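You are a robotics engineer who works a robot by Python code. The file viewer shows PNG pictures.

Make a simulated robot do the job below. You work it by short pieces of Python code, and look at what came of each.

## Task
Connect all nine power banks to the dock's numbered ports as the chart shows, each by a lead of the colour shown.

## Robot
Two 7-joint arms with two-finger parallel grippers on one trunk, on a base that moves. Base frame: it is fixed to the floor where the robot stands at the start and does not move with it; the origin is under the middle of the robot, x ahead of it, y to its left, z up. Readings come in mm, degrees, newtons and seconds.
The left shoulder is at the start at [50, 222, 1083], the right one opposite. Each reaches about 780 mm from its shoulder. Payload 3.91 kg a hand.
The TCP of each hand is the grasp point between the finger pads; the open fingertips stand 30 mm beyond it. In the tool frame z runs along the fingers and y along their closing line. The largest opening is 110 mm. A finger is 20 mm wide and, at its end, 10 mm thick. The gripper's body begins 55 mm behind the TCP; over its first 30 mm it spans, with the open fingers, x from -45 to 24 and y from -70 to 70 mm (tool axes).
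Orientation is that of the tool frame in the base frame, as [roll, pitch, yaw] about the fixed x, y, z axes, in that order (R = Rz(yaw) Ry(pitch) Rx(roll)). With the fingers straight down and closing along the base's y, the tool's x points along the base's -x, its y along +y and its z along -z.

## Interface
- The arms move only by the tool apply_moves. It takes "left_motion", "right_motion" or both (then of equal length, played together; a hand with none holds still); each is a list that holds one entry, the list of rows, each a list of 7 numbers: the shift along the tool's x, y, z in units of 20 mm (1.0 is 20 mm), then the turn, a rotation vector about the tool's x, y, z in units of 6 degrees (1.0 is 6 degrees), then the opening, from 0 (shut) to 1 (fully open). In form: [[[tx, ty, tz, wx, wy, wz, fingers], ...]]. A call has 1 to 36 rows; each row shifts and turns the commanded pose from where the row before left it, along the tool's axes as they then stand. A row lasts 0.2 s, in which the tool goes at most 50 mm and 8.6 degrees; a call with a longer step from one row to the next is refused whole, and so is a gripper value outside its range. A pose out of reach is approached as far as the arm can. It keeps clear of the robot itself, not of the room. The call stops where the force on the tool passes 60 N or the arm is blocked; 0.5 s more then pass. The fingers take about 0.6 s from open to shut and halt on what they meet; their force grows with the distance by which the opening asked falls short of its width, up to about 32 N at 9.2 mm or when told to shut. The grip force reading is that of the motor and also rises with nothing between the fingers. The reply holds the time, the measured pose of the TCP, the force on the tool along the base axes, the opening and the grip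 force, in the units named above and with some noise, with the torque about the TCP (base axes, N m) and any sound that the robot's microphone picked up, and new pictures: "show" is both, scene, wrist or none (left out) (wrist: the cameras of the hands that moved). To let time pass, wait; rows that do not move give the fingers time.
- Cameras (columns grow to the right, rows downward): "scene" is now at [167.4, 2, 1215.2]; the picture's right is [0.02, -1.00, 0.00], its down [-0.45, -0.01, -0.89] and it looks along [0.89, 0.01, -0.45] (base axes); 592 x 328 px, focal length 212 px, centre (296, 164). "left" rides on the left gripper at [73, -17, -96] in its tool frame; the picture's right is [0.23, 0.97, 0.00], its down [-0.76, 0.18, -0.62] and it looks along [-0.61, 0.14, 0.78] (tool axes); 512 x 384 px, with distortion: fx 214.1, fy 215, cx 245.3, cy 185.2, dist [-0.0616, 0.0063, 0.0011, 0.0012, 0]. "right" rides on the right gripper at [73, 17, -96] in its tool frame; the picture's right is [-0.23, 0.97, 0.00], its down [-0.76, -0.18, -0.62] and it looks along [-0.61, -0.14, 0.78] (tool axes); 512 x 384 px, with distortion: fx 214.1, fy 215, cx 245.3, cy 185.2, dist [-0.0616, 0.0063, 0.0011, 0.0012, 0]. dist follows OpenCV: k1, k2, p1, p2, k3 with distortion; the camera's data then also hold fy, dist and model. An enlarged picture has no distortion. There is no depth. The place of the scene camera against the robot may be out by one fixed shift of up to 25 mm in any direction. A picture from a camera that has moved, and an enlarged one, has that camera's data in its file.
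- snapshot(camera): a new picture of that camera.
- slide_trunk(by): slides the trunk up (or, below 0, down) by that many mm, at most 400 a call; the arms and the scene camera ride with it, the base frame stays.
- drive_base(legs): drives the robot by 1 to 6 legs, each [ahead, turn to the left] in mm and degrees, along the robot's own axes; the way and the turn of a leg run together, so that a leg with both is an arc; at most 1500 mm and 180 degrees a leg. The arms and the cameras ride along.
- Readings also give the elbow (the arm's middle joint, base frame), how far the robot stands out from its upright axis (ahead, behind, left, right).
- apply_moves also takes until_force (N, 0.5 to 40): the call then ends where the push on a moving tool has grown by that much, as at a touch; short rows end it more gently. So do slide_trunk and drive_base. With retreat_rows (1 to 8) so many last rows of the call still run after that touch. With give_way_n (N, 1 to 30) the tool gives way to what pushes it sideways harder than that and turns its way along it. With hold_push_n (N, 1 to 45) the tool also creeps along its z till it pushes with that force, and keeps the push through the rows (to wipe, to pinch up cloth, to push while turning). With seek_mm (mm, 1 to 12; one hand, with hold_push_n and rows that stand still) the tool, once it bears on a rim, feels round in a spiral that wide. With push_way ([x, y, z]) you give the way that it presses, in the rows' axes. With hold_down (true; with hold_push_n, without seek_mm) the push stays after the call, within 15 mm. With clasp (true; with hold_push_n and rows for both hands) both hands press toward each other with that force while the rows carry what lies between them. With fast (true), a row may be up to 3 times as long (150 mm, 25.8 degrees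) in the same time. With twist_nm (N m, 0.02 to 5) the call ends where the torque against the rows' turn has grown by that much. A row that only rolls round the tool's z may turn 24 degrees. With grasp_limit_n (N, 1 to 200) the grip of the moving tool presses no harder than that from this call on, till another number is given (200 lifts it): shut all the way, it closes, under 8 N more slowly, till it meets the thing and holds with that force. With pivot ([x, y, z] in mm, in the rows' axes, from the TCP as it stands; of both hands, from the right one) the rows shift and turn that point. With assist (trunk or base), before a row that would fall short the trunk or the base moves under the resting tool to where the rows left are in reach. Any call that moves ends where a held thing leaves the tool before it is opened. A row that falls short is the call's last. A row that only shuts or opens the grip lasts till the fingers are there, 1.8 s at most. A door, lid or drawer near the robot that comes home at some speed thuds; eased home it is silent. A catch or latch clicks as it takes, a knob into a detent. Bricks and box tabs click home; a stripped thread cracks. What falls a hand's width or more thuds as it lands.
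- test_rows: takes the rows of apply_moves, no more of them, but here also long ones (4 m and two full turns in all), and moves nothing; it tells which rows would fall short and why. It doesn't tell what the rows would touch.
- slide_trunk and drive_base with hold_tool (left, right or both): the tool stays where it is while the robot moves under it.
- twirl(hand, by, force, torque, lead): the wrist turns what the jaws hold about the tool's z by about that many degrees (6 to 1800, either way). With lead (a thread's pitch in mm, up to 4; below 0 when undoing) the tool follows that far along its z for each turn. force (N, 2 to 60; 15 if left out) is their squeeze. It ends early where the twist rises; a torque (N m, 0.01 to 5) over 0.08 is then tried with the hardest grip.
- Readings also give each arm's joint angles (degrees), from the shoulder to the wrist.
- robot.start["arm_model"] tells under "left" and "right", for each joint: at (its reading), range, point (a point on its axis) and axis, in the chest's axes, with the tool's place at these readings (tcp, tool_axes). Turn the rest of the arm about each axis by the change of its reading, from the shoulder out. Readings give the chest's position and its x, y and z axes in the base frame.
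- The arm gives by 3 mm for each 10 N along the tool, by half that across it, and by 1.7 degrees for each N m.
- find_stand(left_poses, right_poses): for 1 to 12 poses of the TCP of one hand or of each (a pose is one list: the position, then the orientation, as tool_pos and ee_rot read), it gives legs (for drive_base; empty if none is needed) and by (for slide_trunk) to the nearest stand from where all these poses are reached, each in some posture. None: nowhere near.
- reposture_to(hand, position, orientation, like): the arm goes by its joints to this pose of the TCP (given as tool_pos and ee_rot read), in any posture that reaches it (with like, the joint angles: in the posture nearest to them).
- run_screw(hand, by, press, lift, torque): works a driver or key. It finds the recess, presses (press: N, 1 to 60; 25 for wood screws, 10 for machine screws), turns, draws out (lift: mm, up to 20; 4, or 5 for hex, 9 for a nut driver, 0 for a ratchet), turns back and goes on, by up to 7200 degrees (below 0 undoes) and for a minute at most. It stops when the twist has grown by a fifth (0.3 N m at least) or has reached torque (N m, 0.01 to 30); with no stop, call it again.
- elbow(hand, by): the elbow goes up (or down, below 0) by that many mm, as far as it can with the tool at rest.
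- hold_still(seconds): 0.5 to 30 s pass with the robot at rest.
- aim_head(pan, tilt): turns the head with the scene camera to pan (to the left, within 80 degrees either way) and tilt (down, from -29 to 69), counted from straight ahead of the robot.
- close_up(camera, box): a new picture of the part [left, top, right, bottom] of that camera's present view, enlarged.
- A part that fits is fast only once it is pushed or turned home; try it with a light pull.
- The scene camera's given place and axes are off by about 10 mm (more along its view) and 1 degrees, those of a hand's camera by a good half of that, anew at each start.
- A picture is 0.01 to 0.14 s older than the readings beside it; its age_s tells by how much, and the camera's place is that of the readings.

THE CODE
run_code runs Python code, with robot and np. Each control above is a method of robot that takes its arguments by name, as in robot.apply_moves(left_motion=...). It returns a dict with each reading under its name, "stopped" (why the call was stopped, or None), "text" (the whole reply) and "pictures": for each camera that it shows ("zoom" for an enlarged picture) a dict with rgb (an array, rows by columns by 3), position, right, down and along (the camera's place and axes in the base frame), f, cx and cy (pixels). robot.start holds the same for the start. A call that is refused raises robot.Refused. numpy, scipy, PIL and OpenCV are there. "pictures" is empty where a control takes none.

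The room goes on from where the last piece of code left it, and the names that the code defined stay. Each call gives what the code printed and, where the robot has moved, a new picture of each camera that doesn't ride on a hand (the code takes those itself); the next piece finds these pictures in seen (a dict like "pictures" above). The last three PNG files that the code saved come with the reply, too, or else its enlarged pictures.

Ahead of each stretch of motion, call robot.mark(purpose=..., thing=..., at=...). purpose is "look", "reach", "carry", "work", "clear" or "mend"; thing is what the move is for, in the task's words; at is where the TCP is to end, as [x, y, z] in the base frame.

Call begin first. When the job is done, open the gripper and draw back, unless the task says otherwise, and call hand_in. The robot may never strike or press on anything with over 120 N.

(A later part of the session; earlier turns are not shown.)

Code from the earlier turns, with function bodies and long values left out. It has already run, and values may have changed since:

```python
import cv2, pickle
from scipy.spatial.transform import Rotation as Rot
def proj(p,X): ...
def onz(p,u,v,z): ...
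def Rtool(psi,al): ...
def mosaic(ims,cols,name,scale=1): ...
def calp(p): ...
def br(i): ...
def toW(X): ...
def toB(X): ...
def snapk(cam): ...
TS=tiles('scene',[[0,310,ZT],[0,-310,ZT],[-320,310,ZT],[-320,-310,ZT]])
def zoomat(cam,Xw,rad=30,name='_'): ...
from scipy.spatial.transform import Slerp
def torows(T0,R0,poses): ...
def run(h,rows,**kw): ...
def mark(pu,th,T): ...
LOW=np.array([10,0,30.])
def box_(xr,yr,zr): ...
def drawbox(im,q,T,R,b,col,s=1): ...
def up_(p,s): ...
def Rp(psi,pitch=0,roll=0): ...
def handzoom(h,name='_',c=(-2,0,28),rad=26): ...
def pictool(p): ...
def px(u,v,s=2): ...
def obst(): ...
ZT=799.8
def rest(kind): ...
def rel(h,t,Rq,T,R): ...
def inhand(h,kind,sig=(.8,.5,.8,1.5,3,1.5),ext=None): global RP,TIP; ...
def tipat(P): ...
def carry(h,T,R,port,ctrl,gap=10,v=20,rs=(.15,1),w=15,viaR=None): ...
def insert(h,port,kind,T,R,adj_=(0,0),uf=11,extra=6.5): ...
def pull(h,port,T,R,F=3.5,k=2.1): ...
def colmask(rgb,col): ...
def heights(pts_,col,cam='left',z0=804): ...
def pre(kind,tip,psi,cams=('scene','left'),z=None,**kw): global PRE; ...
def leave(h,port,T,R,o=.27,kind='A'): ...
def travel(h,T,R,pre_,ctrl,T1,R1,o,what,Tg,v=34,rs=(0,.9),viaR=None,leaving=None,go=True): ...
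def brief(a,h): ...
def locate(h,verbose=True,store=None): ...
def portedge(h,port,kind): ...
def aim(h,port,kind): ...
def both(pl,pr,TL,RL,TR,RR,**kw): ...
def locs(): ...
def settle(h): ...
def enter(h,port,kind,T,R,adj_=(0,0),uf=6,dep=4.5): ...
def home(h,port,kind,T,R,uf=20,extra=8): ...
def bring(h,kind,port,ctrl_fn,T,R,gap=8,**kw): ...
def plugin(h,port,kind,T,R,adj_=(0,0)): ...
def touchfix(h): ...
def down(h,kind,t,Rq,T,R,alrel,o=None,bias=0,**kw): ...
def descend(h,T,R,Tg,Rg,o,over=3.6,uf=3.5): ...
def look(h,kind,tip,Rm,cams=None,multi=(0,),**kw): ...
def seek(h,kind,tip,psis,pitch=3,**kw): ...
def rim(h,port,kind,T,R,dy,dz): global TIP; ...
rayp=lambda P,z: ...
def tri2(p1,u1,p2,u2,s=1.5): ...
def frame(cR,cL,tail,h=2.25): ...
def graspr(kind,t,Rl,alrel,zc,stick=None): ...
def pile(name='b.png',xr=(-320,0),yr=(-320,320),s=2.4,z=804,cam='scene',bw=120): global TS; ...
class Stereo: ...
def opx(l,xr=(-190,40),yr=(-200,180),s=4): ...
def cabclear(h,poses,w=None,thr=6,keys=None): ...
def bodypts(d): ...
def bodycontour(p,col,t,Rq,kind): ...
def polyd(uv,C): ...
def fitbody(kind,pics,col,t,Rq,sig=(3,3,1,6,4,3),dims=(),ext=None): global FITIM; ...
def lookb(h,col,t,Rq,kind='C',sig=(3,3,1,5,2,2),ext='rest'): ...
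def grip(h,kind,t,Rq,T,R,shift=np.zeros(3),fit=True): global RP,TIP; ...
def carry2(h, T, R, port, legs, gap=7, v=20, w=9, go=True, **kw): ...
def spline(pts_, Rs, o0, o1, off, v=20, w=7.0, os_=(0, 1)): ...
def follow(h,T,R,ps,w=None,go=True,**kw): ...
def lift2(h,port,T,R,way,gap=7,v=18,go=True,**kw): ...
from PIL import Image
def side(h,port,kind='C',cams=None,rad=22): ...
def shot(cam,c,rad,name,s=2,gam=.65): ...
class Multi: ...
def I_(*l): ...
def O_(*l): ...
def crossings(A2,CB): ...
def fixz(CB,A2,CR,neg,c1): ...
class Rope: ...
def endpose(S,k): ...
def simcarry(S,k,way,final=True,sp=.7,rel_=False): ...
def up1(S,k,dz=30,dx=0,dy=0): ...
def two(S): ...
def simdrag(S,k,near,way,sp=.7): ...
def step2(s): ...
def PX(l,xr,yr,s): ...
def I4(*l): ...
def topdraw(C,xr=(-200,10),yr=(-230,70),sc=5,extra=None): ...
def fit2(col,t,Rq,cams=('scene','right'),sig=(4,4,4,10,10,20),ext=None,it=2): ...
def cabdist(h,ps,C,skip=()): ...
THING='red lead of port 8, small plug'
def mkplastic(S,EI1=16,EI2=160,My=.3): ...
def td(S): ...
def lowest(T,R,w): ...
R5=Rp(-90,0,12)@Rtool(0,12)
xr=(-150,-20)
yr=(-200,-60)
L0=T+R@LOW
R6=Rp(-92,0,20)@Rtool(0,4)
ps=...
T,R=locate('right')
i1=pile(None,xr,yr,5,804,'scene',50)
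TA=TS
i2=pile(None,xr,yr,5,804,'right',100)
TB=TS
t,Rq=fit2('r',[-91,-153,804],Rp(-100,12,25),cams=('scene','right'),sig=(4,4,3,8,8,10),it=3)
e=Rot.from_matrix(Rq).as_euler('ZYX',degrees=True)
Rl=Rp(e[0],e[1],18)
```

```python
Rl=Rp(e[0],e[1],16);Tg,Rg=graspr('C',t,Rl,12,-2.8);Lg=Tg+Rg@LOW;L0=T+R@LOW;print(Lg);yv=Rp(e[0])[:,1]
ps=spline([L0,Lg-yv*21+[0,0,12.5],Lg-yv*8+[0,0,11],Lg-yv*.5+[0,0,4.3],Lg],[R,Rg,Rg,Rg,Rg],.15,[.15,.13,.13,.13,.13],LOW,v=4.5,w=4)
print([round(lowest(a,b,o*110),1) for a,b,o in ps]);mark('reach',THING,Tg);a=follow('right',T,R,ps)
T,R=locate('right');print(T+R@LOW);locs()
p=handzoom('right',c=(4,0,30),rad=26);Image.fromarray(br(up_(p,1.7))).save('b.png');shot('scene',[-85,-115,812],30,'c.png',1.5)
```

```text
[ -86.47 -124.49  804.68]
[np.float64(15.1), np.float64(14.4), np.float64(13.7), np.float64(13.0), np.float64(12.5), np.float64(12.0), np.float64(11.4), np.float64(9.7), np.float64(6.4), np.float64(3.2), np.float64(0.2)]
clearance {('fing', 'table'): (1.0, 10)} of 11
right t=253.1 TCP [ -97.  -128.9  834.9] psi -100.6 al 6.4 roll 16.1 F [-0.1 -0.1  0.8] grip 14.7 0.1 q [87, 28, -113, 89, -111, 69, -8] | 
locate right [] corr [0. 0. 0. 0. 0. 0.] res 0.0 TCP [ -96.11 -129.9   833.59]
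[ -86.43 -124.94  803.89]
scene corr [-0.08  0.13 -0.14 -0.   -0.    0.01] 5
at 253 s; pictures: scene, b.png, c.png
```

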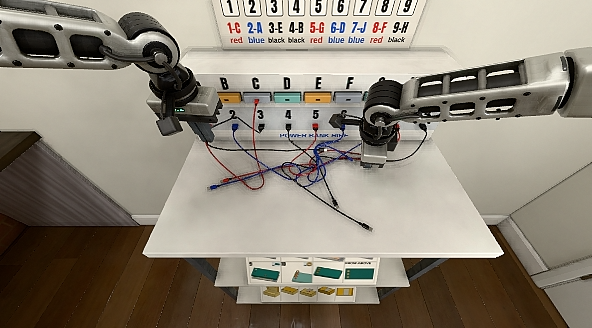

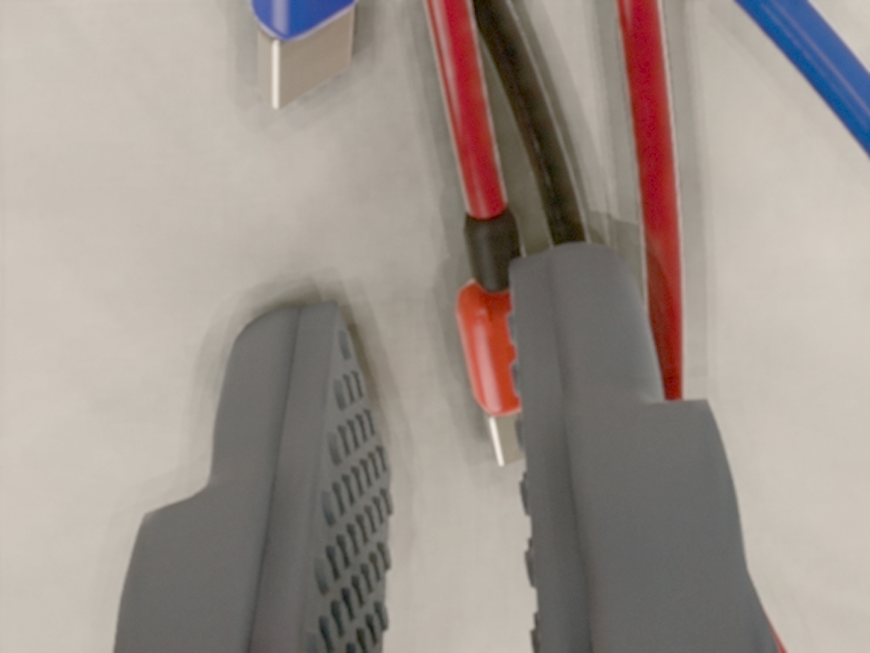

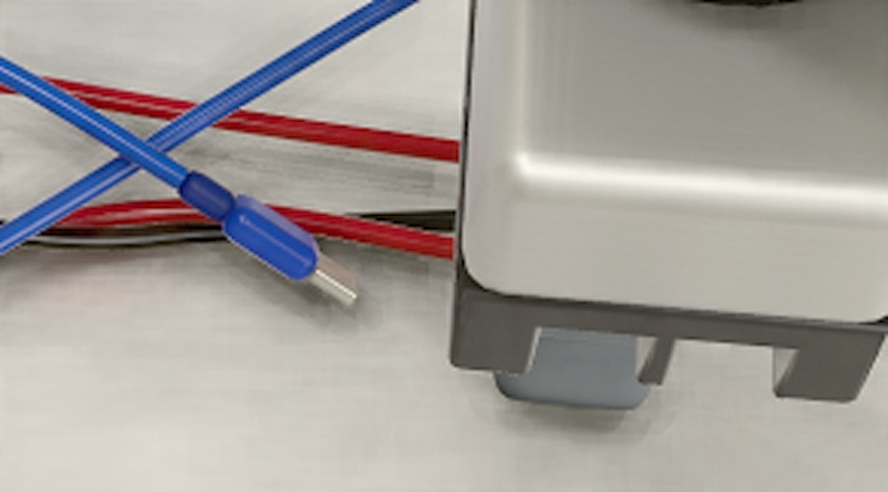

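```python
def ovl(h,t,Rq,name='a.png',rad=18,s=1.7):
    p=zoomat(h,t+Rq@[-14,0,0],rad);q=calp(p);im=br(up_(p,s))
    drawbox(im,q,t,Rq,box_((-6.7,0),(-4.15,4.15),(-1.25,1.25)),(0,255,0),s);drawbox(im,q,t,Rq,box_((-21.2,-6.7),(-4.55,4.55),(-2.9,2.9)),(0,255,255),s);drawbox(im,q,t,Rq,box_((-28.2,-21.2),(-2.3,2.3),(-2.3,2.3)),(255,255,0),s)
    if name: Image.fromarray(im).save(name)
    return im
t2=np.array([-85.,-152.5,802.8]);Rq2=Rp(-97,0,0);ovl('right',t2,Rq2);print(R.T@(t2-T),R.T@(t2+Rq2@[-21,0,0]-T))
```

```text
[-16.34   5.94  35.77] [ 4.45  4.65 33.11]
at 253 s; pictures: a.png
```

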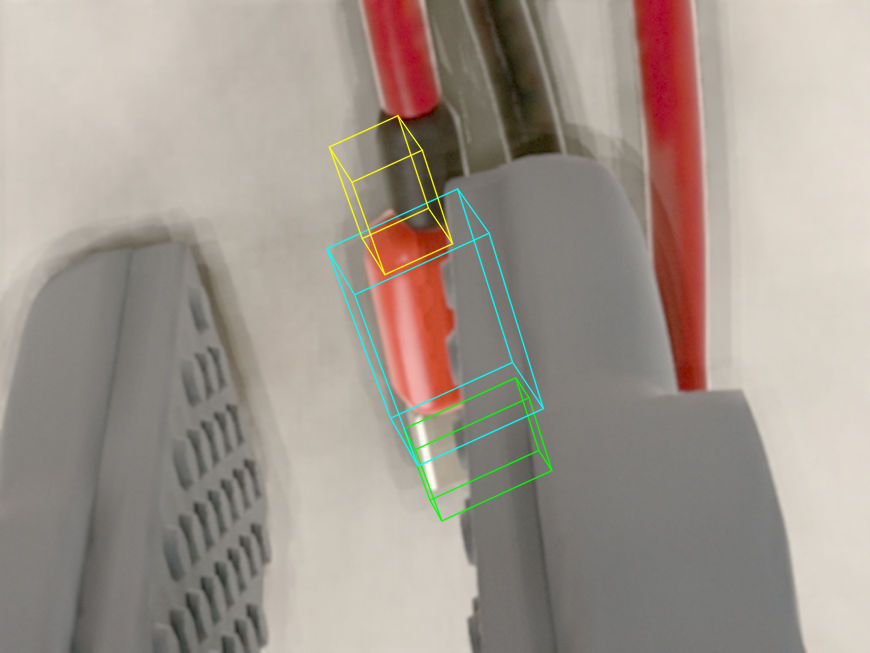

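```python
L0=T+R@LOW
ps=spline([L0,L0+yv*1+[0,0,2.5],L0+yv*11+[0,0,2.2]],[R]*3,.13,.13,LOW,v=3.5)
a=follow('right',T,R,ps)
T,R=locate('right');print(T+R@LOW)
p=handzoom('right',c=(6,0,30),rad=26);Image.fromarray(br(up_(p,1.7))).save('b.png')
```

```text
clearance {('fing', 'table'): (2.3, 3)} of 4
right t=254.3 TCP [ -83.7 -131.7  836.3] psi -100.6 al 6.4 roll 16.1 F [-0.6  0.   0.4] grip 14.6 0.1 q [87, 27, -113, 86, -110, 68, -11] | 
locate right [] corr [0. 0. 0. 0. 0. 0.] res 0.0 TCP [ -86.1  -131.19  835.73]
[ -76.44 -126.25  806.02]
at 255 s; pictures: scene, b.png
```

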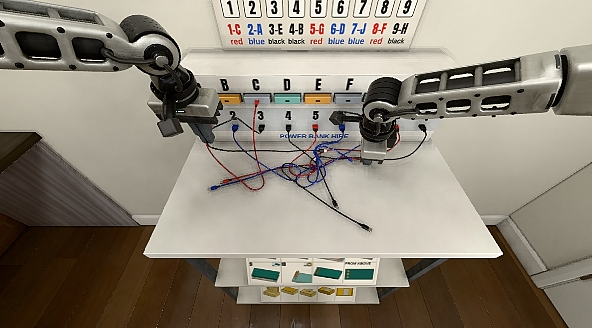

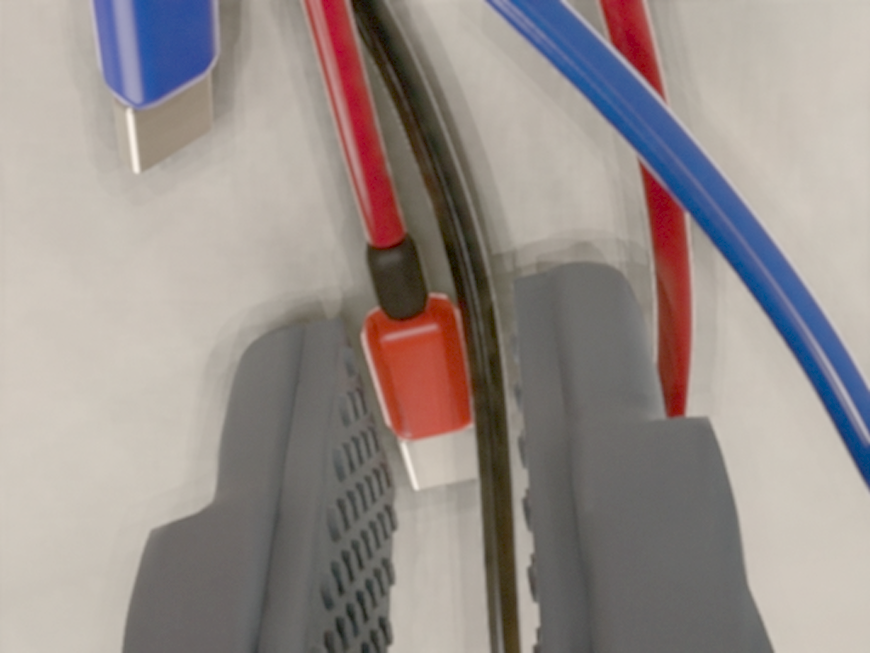

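```python
t,Rq=fit2('r',[-80,-152,803.8],Rp(-97,3,10),cams=('right',),sig=(4,4,1.2,6,4,8),it=3);rel('right',t,Rq,T,R)
print([np.round(R.T@(t+Rq@[x_,0,0]-T),1) for x_ in(0,-7,-21,-28)])
p=handzoom('right',c=(2,0,30),rad=20);q=calp(p);im=br(up_(p,1.7))
for zz,col in((30,(0,255,0)),(22,(255,255,0))):
    for yy in(4,6):
        uv=proj(q,toB(np.array([[10,yy,zz],[-10,yy,zz]])@R.T+T))*1.7;cv2.line(im,tuple(np.int32(uv[0]).tolist()),tuple(np.int32(uv[1]).tolist()),col,1)
Image.fromarray(im).save('b.png')
```

```text
body fit tip [ -82.94 -145.81  805.59] [-102.39    8.76   10.42] {} rms 0.64
body fit tip [ -83.09 -144.77  806.57] [-103.14    9.82    9.81] {} rms 0.58
body fit tip [ -83.15 -144.46  806.87] [-103.38   10.29    9.35] {} rms 0.58
low corner in plug frame [-18.81   1.59  -4.59] front corner [0.38 2.84 0.91] low z 806.0 rel [  3.72 -15.96   6.31]
[array([-9.2, -2.9, 30.4]), array([-2.5, -2.2, 28.5]), array([10.9, -0.9, 24.8]), array([17.7, -0.2, 23. ])]
at 255 s; pictures: a.png, b.png
```

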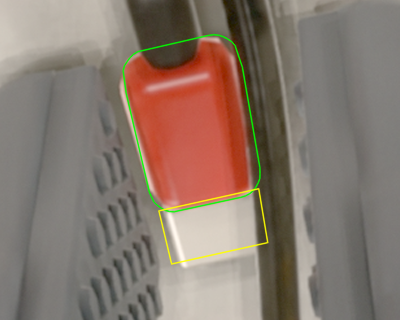

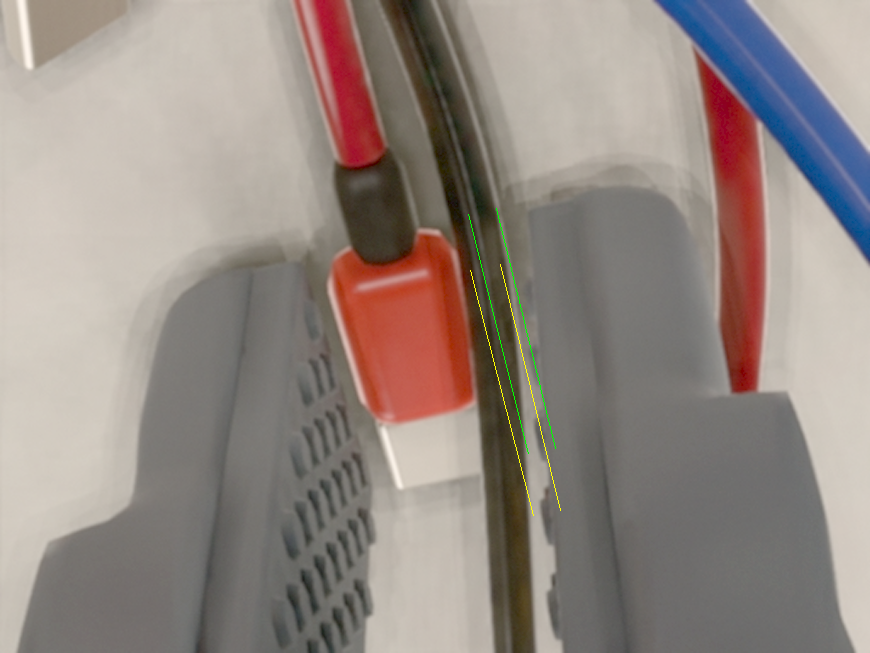

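```python
zfix=lambda z0,s=.1:(lambda t_,R_:np.array([(t_[2]-z0)/s]))
t,Rq=fit2('r',[-83,-149,804],Rp(-102,5,10),cams=('right',),sig=(4,4,1,6,1.5,6),ext=zfix(804),it=2);rel('right',t,Rq,T,R)
e=Rot.from_matrix(Rq).as_euler('ZYX',degrees=True);Rl=Rp(e[0]-1,5,15);Tg,Rg=graspr('C',t,Rl,12,-2.3);Tg=Tg+Rg[:,1]*(4.0-6.0);print(Tg+Rg@LOW,lowest(Tg,Rg,12),Tg-T)
Th=Tg-Rg[:,2]*12
ps=[(T-R[:,2]*5,R,.13),(T-R[:,2]*10.5,R,.13),((T-R[:,2]*10.5+Th)/2,Rg,.12),(Th,Rg,.109),(Th,Rg,.109)]
a=follow('right',T,R,ps)
T,R=locate('right');print(T+R@LOW,Rg.T@(T-Th))
t,Rq=fit2('r',t,Rq,cams=('right',),sig=(4,4,1,6,1.5,6),ext=zfix(804),it=1);print([np.round(R.T@(t+Rq@[x_,0,0]-T),1) for x_ in(0,-7,-21,-28)])
def slotview(h,ys,zs,name='b.png',c=(2,0,36),rad=22):
    p=handzoom(h,c=c,rad=rad);q=calp(p);im=br(up_(p,1.7))
    for zz,col in zip(zs,((0,255,0),(255,255,0),(0,255,255))):
        for yy in ys:
            uv=proj(q,toB(np.array([[10,yy,zz],[-10,yy,zz]])@R.T+T))*1.7;cv2.line(im,tuple(np.int32(uv[0]).tolist()),tuple(np.int32(uv[1]).tolist()),col,1)
    Image.fromarray(im).save(name)
slotview('right',(6,),(30,42))
```

```text
body fit tip [ -83.13 -147.37  804.02] [-102.82    6.22   10.64] {} rms 0.63
body fit tip [ -83.12 -147.19  804.02] [-102.76    7.05   10.28] {} rms 0.59
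low corner in plug frame [-21.97   1.74  -1.03] front corner [-2.49  2.67  3.42] low z 806.0 rel [  2.73 -12.84   5.63]
[ -77.69 -119.39  803.75] -0.17767217590801465 [-0.96  7.74 -2.05]
clearance {('fing', 'table'): (7.0, 0)} of 5
right t=255.9 TCP [ -87.8 -121.9  845. ] psi -105.2 al 6.8 roll 15.0 F [ 0.9  0.5 -0.3] grip 11.4 0.0 q [88, 25, -112, 85, -107, 71, -7] | 
locate right [] corr [0. 0. 0. 0. 0. 0.] res 0.0 TCP [ -89.53 -122.36  845.23]
[ -80.16 -118.34  815.3 ] [-1.    0.4   0.18]
body fit tip [ -83.23 -147.37  803.98] [-101.66    6.59   10.61] {} rms 0.82
[array([-17.1,   1.7,  45.5]), array([-10.4,   1.4,  43.8]), array([ 3.2,  1. , 40.4]), array([10. ,  0.8, 38.6])]
at 256 s; pictures: scene, a.png, b.png
```

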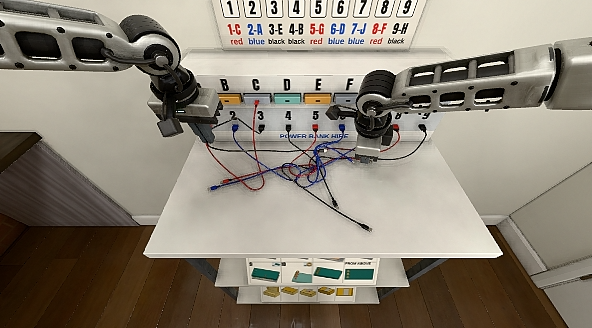

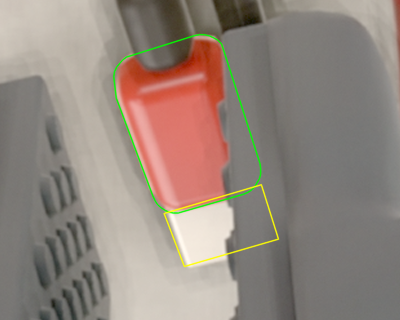

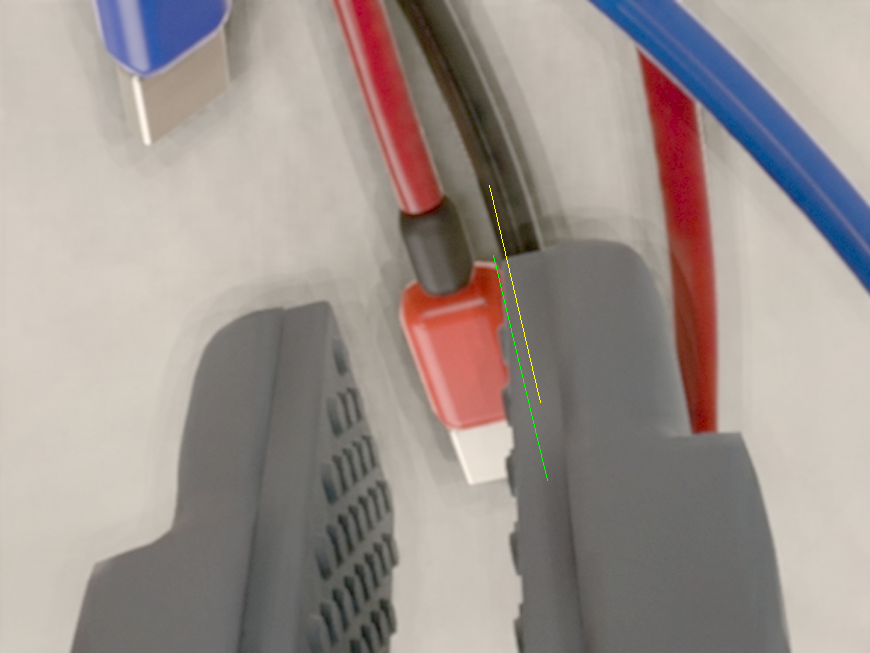

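```python
ps=[(T+R[:,2]*z_-R[:,1]*y_+R[:,0]*x_,R,.109) for z_,y_,x_ in((2,.8,.3),(5,.8,.6),(8,.8,.9),(11,.6,1),(12,.5,1))]
print([round(lowest(a,b,o*110),1) for a,b,o in ps]);a=follow('right',T,R,ps)
T,R=locate('right');print(T+R@LOW)
slotview('right',(6,),(30,),c=(2,0,30),rad=20)
t,Rq=fit2('r',t,Rq,cams=('right',),sig=(4,4,1,6,2.5,6),ext=zfix(803.6),it=1);print([np.round(R.T@(t+Rq@[x_,0,0]-T),1) for x_ in(0,-7,-21,-28)])
```

```text
[np.float64(9.2), np.float64(6.3), np.float64(3.4), np.float64(0.6), np.float64(-0.4)]
clearance {('fing', 'table'): (0.4, 4)} of 5
right t=257.2 TCP [ -86.  -123.6  834.1] psi -105.2 al 6.8 roll 15.1 F [-0.9 -0.1  2.5] grip 11.5 0.0 q [86, 24, -112, 83, -108, 70, -7] | 
locate right [] corr [0. 0. 0. 0. 0. 0.] res 0.0 TCP [ -87.33 -122.97  833.02]
[ -77.92 -118.91  803.11]
body fit tip [ -83.79 -147.27  803.6 ] [-103.06    5.31    6.87] {} rms 0.97
[array([-18.7,   1.8,  33.4]), array([-11.9,   1.8,  31.9]), array([ 1.8,  1.6, 28.9]), array([ 8.6,  1.5, 27.4])]
at 257 s; pictures: scene, b.png, a.png
```

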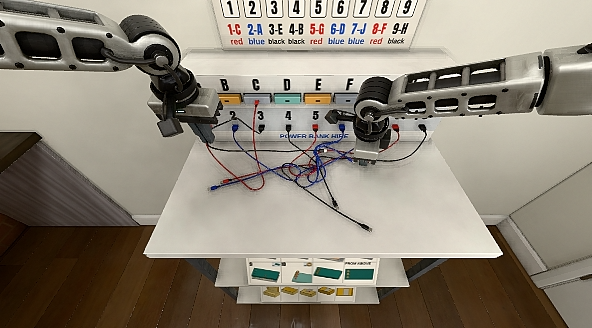

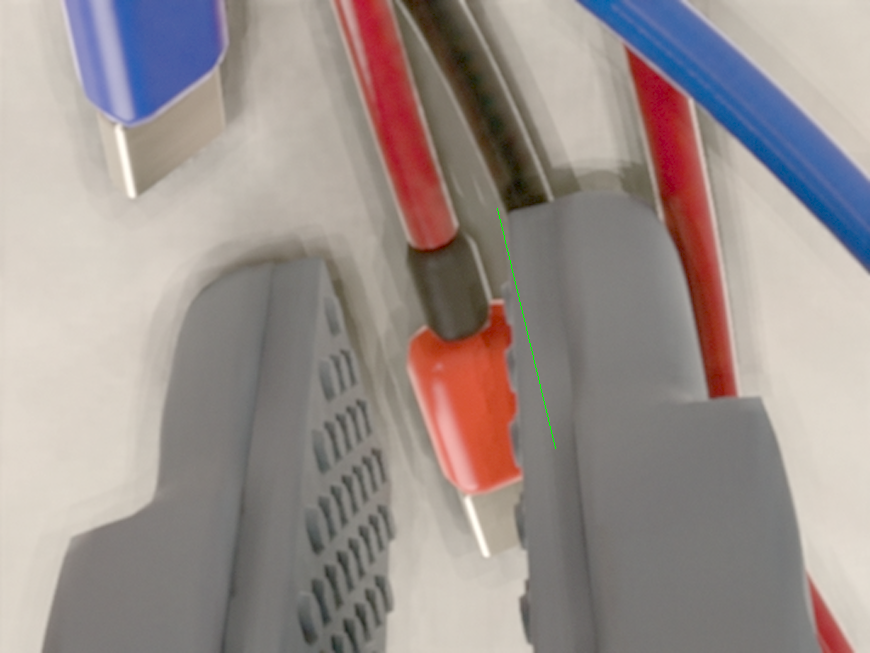

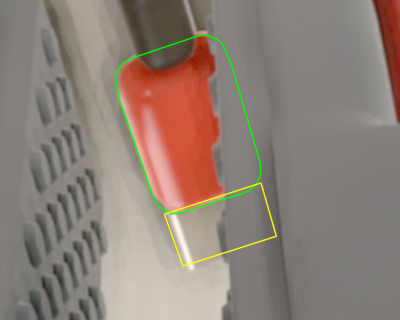

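```python
E0=T+R@[10,5.75,30];Rn=Rp(-104,0,10)@Rtool(0,2);E1=E0+[.5,-.1,-1.0]
Ta=E1-Rn@[10,5.75,30];Tb=E1-Rn@[10,4.3,30];print(lowest(Ta,Rn,11.5),lowest(Tb,Rn,8.6),Rn.T@(t-Tb))
Rh=Slerp([0,1],Rot.from_matrix([R,Rn]))(.5).as_matrix()
a=run('right',torows(T,R,[((E0+E1)/2+[0,0,.3]-Rh@[10,5.75,30],Rh,.109),(Ta,Rn,.109),(Tb,Rn,.06),(Tb,Rn,0)]));settle('right')
T,R=locate('right');print(T+R@LOW)
slotview('right',(4.2,),(30,),c=(2,0,30),rad=20)
t,Rq=fit2('r',t,R@Rtool(0,2).T,cams=('right',),sig=(4,4,1,3,3,6),ext=zfix(803.3,.3),it=1);print([np.round(R.T@(t+Rq@[x_,0,0]-T),1) for x_ in(0,-7,-21,-28)]);rel('right',t,Rq,T,R)
```

```text
0.06394958185853739 0.5675292970926193 [-18.85  -0.53  30.16]
right t=258.7 TCP [ -82.8 -125.1  834.7] psi -104.0 al 1.9 roll 9.9 F [-0.7  0.4  4.5] grip 0.0 25.2 q [85, 27, -109, 81, -102, 67, -16] | 
locate right [] corr [0. 0. 0. 0. 0. 0.] res 0.0 TCP [ -84.42 -125.53  835.33]
[ -77.17 -118.1   805.46]
body fit tip [ -71.75 -140.85  803.52] [-114.43    0.09   24.34] {} rms 3.09
[array([-10.6,  10.3,  34.5]), array([-3.7, 11.5, 34.4]), array([10. , 14. , 34.4]), array([16.9, 15.3, 34.4])]
low corner in plug frame [-18.48 -12.28   7.65] front corner [ 1.2  -8.8   6.85] low z 805.5 rel [ 10.04   2.3  -14.02]
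at 259 s; pictures: scene, b.png, a.png
```

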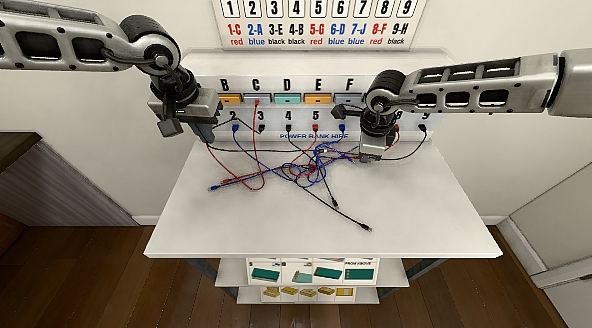

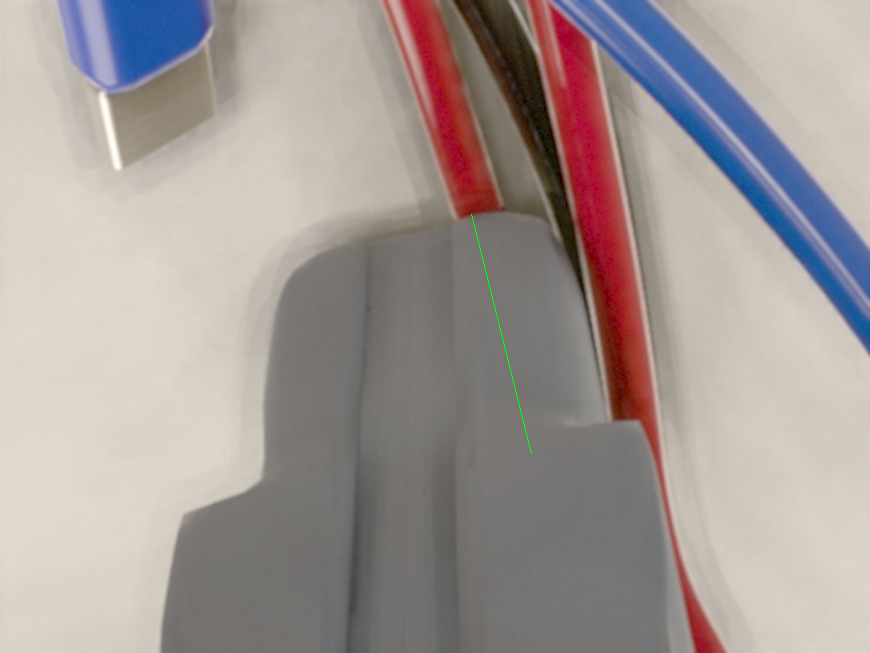

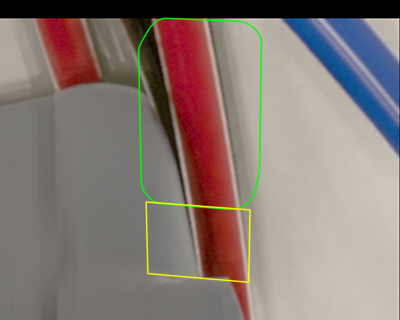

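```python
L0=T+R@LOW;Rn=Rp(-106,0,3)@Rtool(0,2)
ps=spline([L0,L0+[-3,0,-.3],L0+[-26,-2,-.3]],[R,Rp(-104,0,5)@Rtool(0,2),Rn],0,0,LOW,v=4,w=3)
mark('mend',THING+', slid clear of the black lead',ps[-1][0]);a=follow('right',T,R,ps)
T,R=locate('right');print(T+R@LOW)
p=handzoom('right',c=(8,6,30),rad=32);Image.fromarray(br(up_(p,1.7))).save('b.png')
```

```text
clearance {('fing', 'table'): (4.9, 0)} of 7
right t=260.6 TCP [-104.8 -129.7  835.4] psi -106.0 al 2.0 roll 3.5 F [ 3.  -0.4  5.3] grip 0.0 24.9 q [84, 29, -108, 82, -96, 70, -18] | 
locate right [] corr [0. 0. 0. 0. 0. 0.] res 0.0 TCP [-104.99 -129.23  834.72]
[-100.71 -121.06  804.47]
at 261 s; pictures: scene, b.png
```

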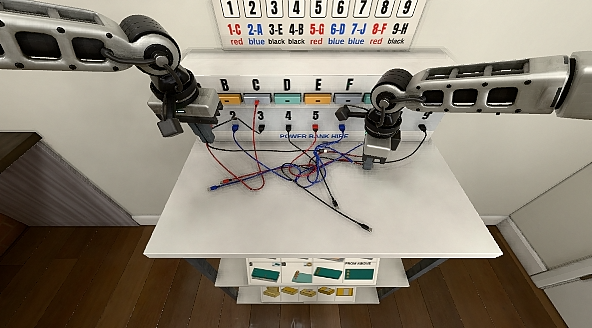

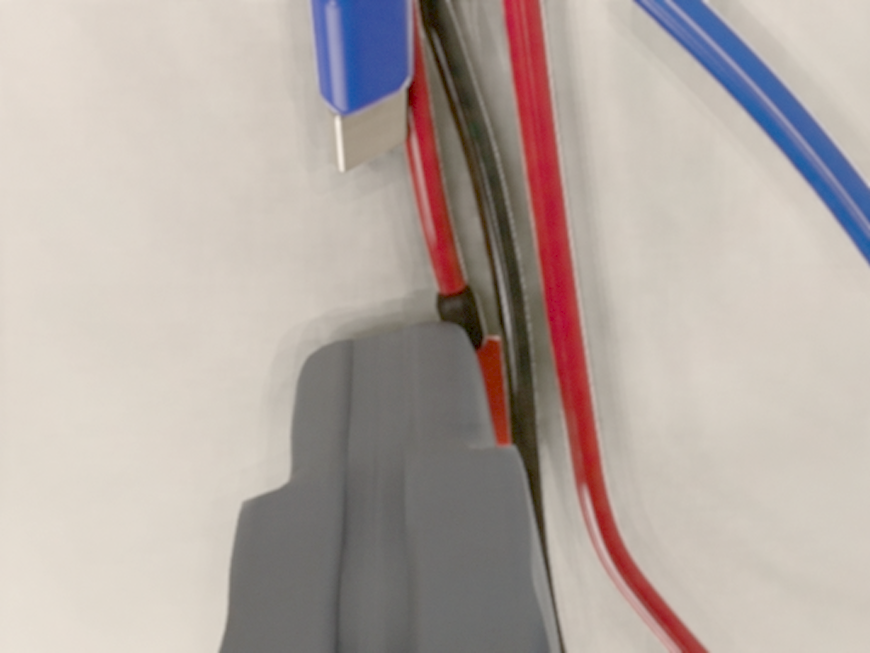

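```python
L0=T+R@LOW;Rn=Rp(-106,0,-3)@Rtool(0,0)
ps=spline([L0,L0+[1,0,12],L0+[9.5,-5,12]],[R,R,Rn],0,0,LOW,v=6,w=3)
a=follow('right',T,R,ps)
T,R=locate('right');print(T+R@LOW);locs()
p=handzoom('right',c=(8,0,40),rad=30);Image.fromarray(br(up_(p,1.7))).save('b.png')
xr=(-200,10);yr=(-330,40);pile('a.png',xr,yr,3.5,804,'scene',80);TA=TS
```

```text
clearance {('body', 'banks'): (8.9, 3), ('cam', 'banks'): (4.9, 3)} of 4
right t=261.9 TCP [ -94.4 -134.5  847.2] psi -105.9 al 0.2 roll -3.6 F [ 0.4 -0.6  0.7] grip 0.0 24.8 q [84, 28, -104, 74, -88, 74, -28] | 
locate right [] corr [0. 0. 0. 0. 0. 0.] res 0.0 TCP [ -93.07 -134.4   845.33]
[ -92.12 -124.36  815.36]
scene corr [ 0.    0.22  0.01 -0.   -0.   -0.01] 6
at 262 s; pictures: scene, b.png, a.png
```

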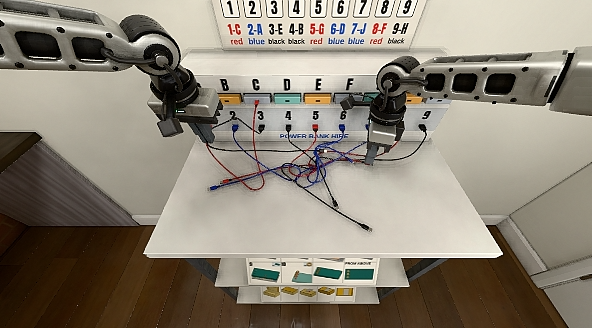

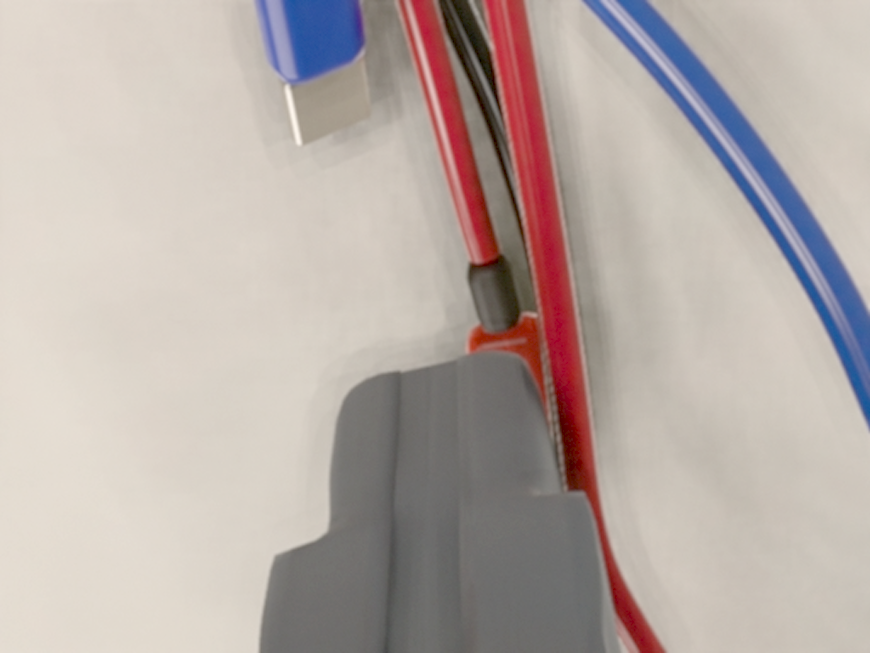

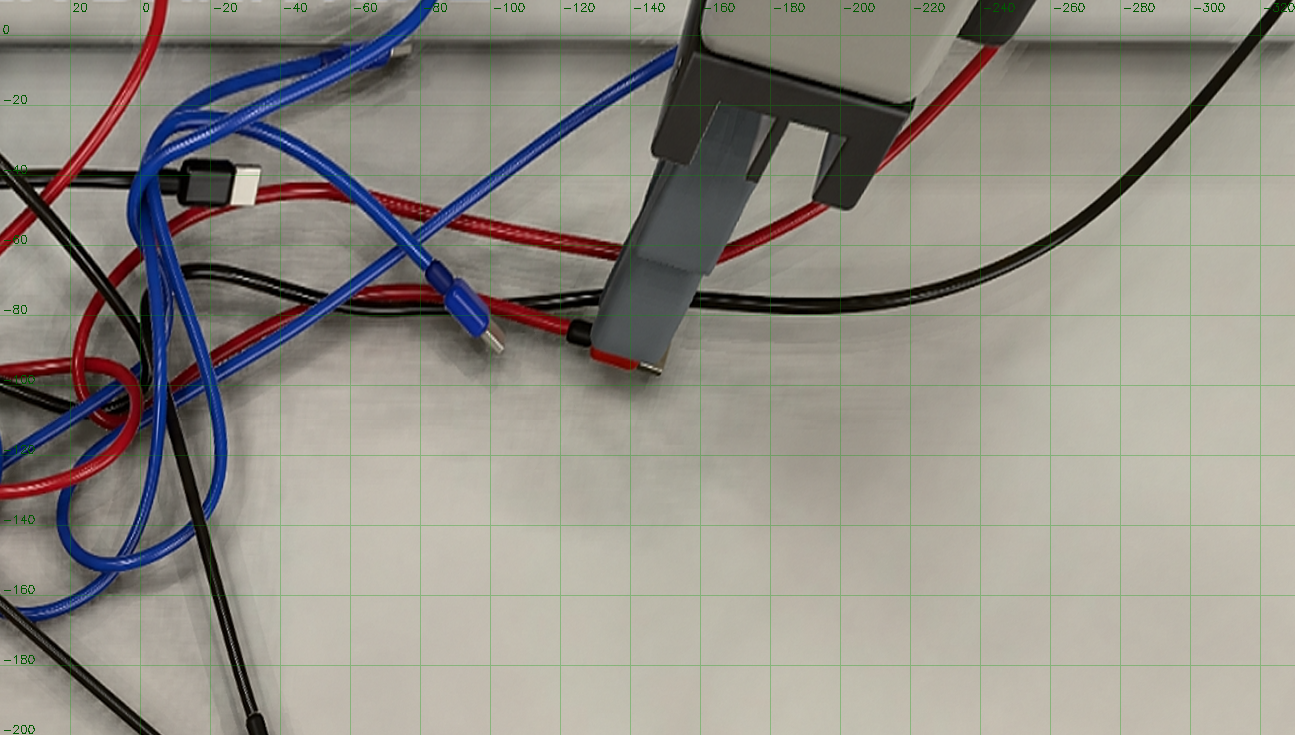

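```python
L0=T+R@LOW;Rn=Rp(-102,0,-3)@Rtool(0,0)
ps=spline([L0,L0+[3,-1,-3],[L0[0]+3,L0[1]-1,802.3]],[R,Rn,Rn],0,0,LOW,v=3,w=3)
a=follow('right',T,R,ps)
T,R=locate('right',False);L0=T+R@LOW;print(L0)
p=handzoom('right',c=(8,0,30),rad=30);Image.fromarray(br(up_(p,1.2))).save('a.png')
if a['right_force'][2]>2.5:
    Rn=Rp(-128,0,-5)@Rtool(0,0)
    ps=spline([L0,L0+[-30,1,0],L0+[-62,6,0]],[R,Rp(-114,0,-5)@Rtool(0,0),Rn],0,0,LOW,v=6,w=3)
    mark('mend',THING+', slid clear of the black lead',ps[-1][0]);a=follow('right',T,R,ps)
    T,R=locate('right',False);print(T+R@LOW);locs()
    p=handzoom('right',c=(8,6,30),rad=45);Image.fromarray(br(up_(p,1.4))).save('b.png')
    pile('c.png',xr,yr,3.5,804,'scene',80);TA=TS
```

```text
clearance {('body', 'banks'): (6.6, 1), ('cam', 'banks'): (5.7, 0), ('fing', 'table'): (2.8, 4)} of 5
right t=263.0 TCP [ -88.3 -135.6  835.2] psi -102.4 al 0.1 roll -3.0 F [-1.  -1.6  7.7] grip 0.0 24.9 q [82, 27, -104, 72, -88, 73, -33] | 
[ -88.66 -126.47  806.12]
clearance {('body', 'banks'): (9.5, 0), ('cam', 'banks'): (8.1, 0), ('fing', 'table'): (6.2, 5)} of 11
right t=265.5 TCP [-156.2 -131.8  831.2] psi -127.9 al 0.4 roll -5.0 F [ 0.3  0.5 -0.5] grip 0.0 25.1 q [84, 35, -107, 91, -90, 69, 4] | 
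[-152.86 -122.3   801.32]
scene corr [-0.08  0.21 -0.15 -0.    0.    0.  ] 6
at 266 s; pictures: scene, a.png, b.png, c.png
```

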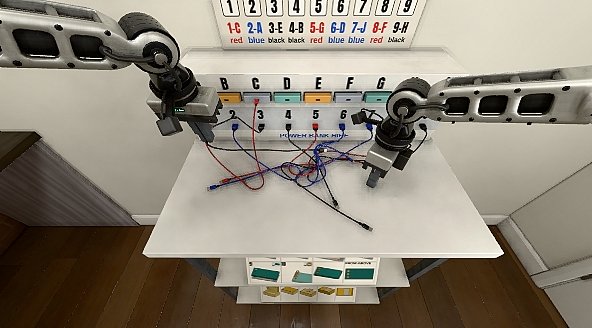

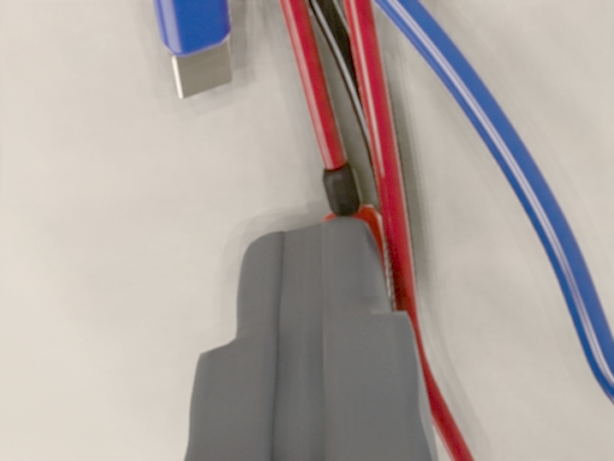

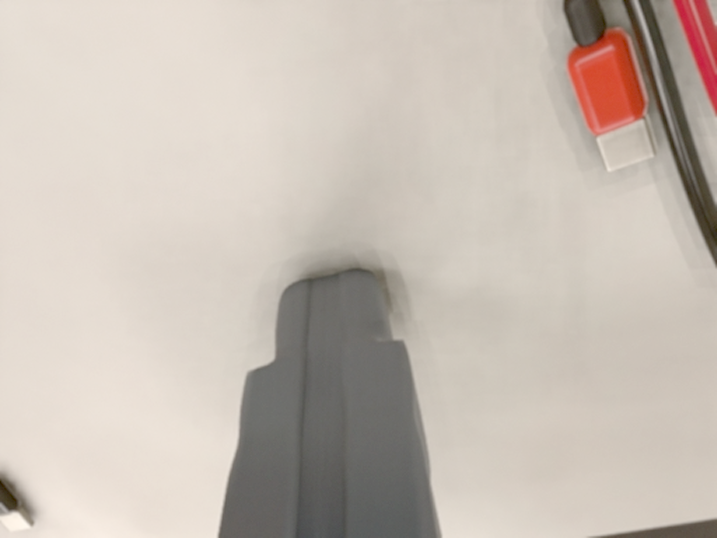

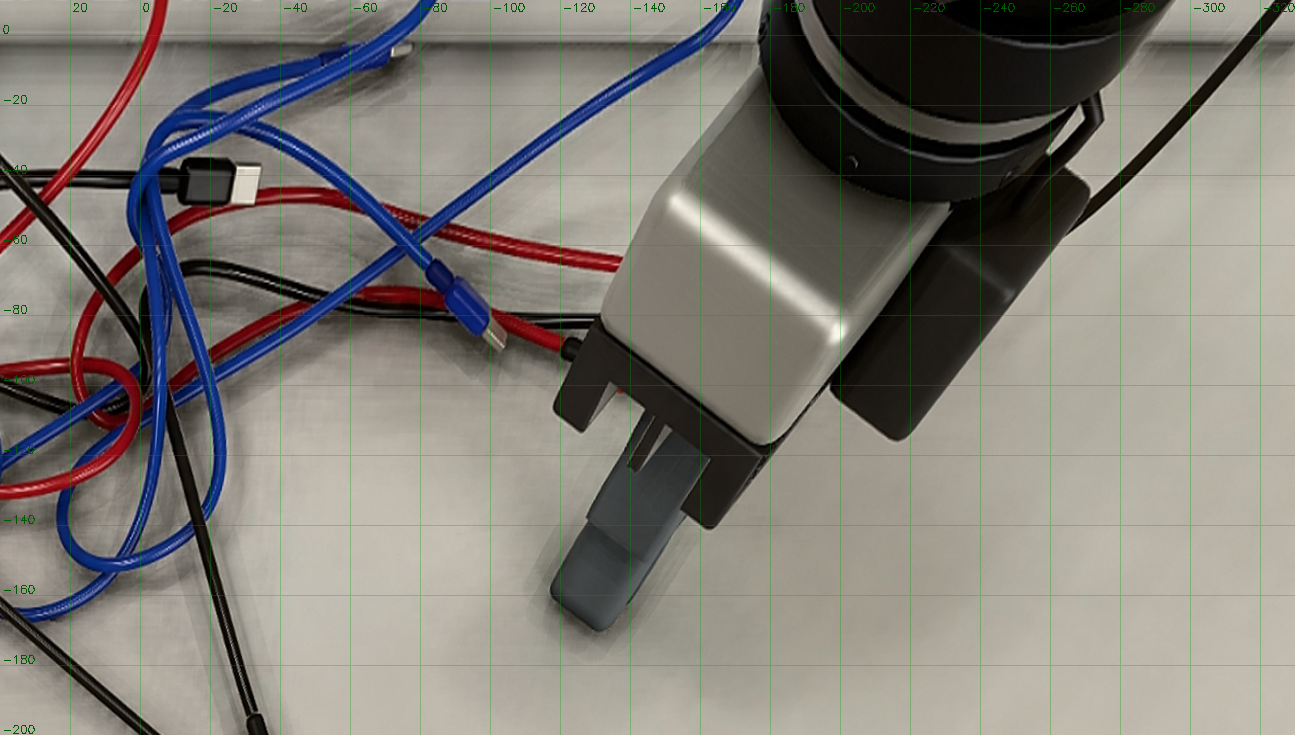

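```python
T,R=pictool(snapk('right'));p=handzoom('right',c=(8,6,30),rad=45);q=calp(p)
def onzW(q,u,v,z):
    X=onz(q,u,v,z);return toW(X)
s_=1.4;tipA=onzW(q,*px(631,163,s_),804);rear=onzW(q,*px(598,38,s_),805);d=tipA-rear;psi=np.degrees(np.arctan2(d[1],d[0]));print(tipA,rear,psi)
t,Rq=fit2('r',[tipA[0],tipA[1],803],Rp(psi,0,0),cams=('right',),sig=(4,4,1,6,3,8),ext=zfix(803.3,.4),it=2)
e=Rot.from_matrix(Rq).as_euler('ZYX',degrees=True);Rg=Rp(e[0],0,5)@Rtool(0,0)
def edgepose(t,Rq,Rg,off,hh,w,stick=9.5):
    e=Rot.from_matrix(Rq).as_euler('ZYX',degrees=True);Rz=Rp(e[0]);E=t+Rz@[-stick-10,off,0];E[2]=ZT+hh;return E-Rg@[0,w/2,30]
Th=edgepose(t,Rq,Rg,4.5,19,13)
ps=spline([T+R@LOW,T+R@LOW+[12,0,17],Th+Rg@LOW+[-14,2,3],Th+Rg@LOW],[R,R,Rg,Rg],0,[0,.06,.118,.118],LOW,v=12,w=5)
mark('reach',THING,Th-[0,0,15]);a=follow('right',T,R,ps+[ps[-1]])
T,R=locate('right',False);print(T+R@LOW,Rg.T@(T-Th));locs()
t,Rq=fit2('r',t,Rq,cams=('right',),sig=(4,4,1,6,2,6),ext=zfix(803.3,.2),it=1);print([np.round(R.T@(t+Rq@[x_,0,0]-T),1) for x_ in(0,-7,-21,-28)])
slotview('right',(6.5,),(30,45),c=(4,2,42),rad=24);shot('scene',[-90,-130,810],30,'c.png',1.5)
```

```text
[-101.41 -147.98  804.  ] [ -93.2  -128.24  805.  ] -112.58709058081932
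body fit tip [-101.25 -147.59  803.68] [-110.99    4.33   -7.58] {} rms 0.58
body fit tip [-101.   -147.24  803.77] [-110.09    7.71   -8.13] {} rms 0.56
clearance {('fing', 'table'): (10.6, 0)} of 8
right t=267.5 TCP [ -96.6 -128.8  848.5] psi -110.4 al 0.0 roll 5.1 F [1.2 0.2 0. ] grip 12.1 0.0 q [86, 30, -107, 83, -96, 69, -13] | 
[ -89.81 -118.28  819.3 ] [ 1.56  2.46 -0.85]
scene corr [-0.15  0.21 -0.23 -0.    0.02 -0.01] 5
body fit tip [ -99.22 -146.53  803.39] [-110.56    6.47    8.89] {} rms 0.67
[array([-19.8,  -0.5,  45.9]), array([-12.8,  -0.4,  45.2]), array([ 1.1, -0.2, 43.6]), array([ 8.1, -0.1, 42.8])]
at 268 s; pictures: scene, a.png, b.png, c.png
```

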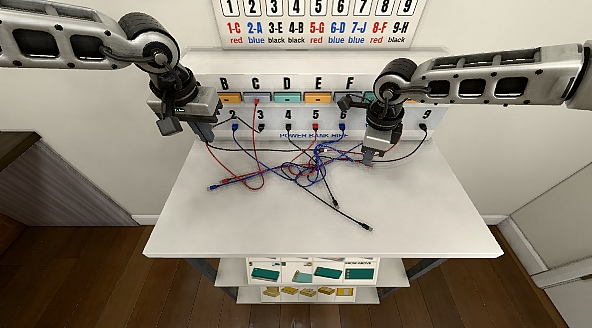

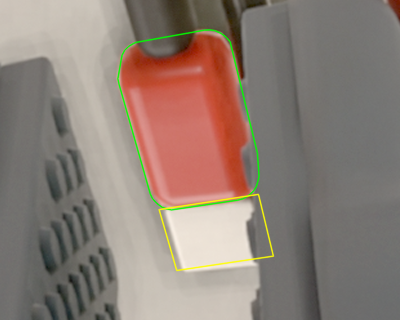

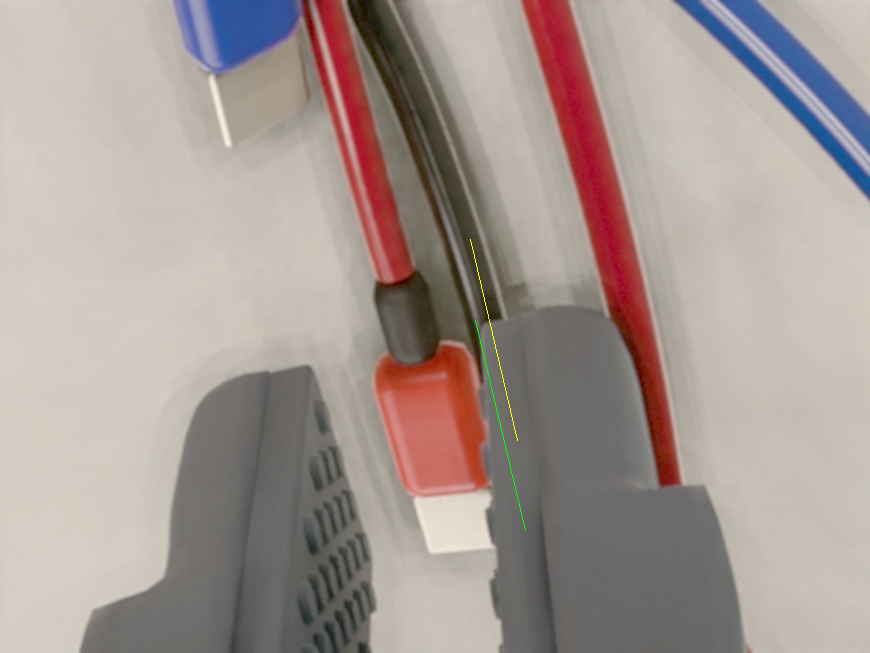

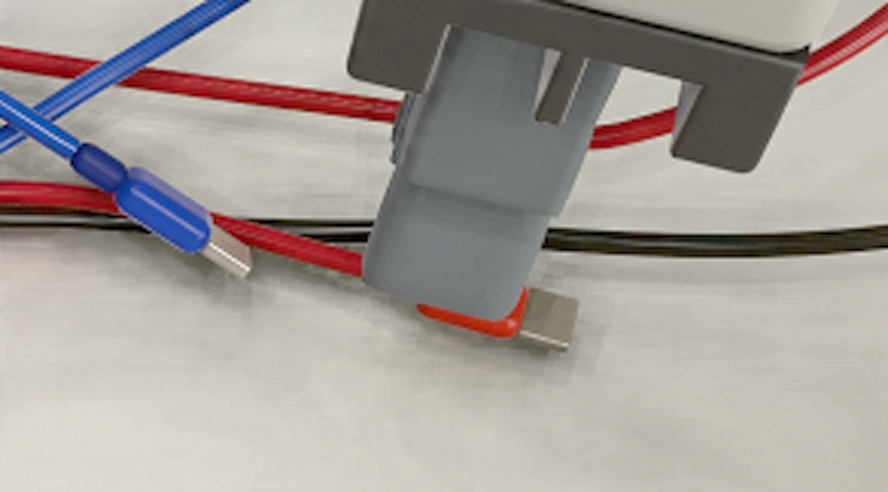

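```python
h='right';settle(h);locs();T,R=locate(h)
pile('a.png',xr=(-320,0),yr=(-320,320),s=2.2)
slotview(h,[-6.05,6.05],[30],name='b.png',c=(2,0,42),rad=30)
shot('scene',t+Rq@[-20,0,0],45,'c.png',s=2)
print(T,R.T@(t-T),Rot.from_matrix(R@Rtool(0,0).T).as_euler('ZYX',degrees=True))
```

```text
scene corr [-0.15  0.21 -0.25 -0.    0.03 -0.01] 5
locate right [] corr [0. 0. 0. 0. 0. 0.] res 0.0 TCP [ -95.84 -126.7   849.18]
[ -95.84 -126.7   849.18] [-19.76  -0.48  45.95] [-110.3    -0.02    5.23]
at 268 s; pictures: a.png, b.png, c.png
```

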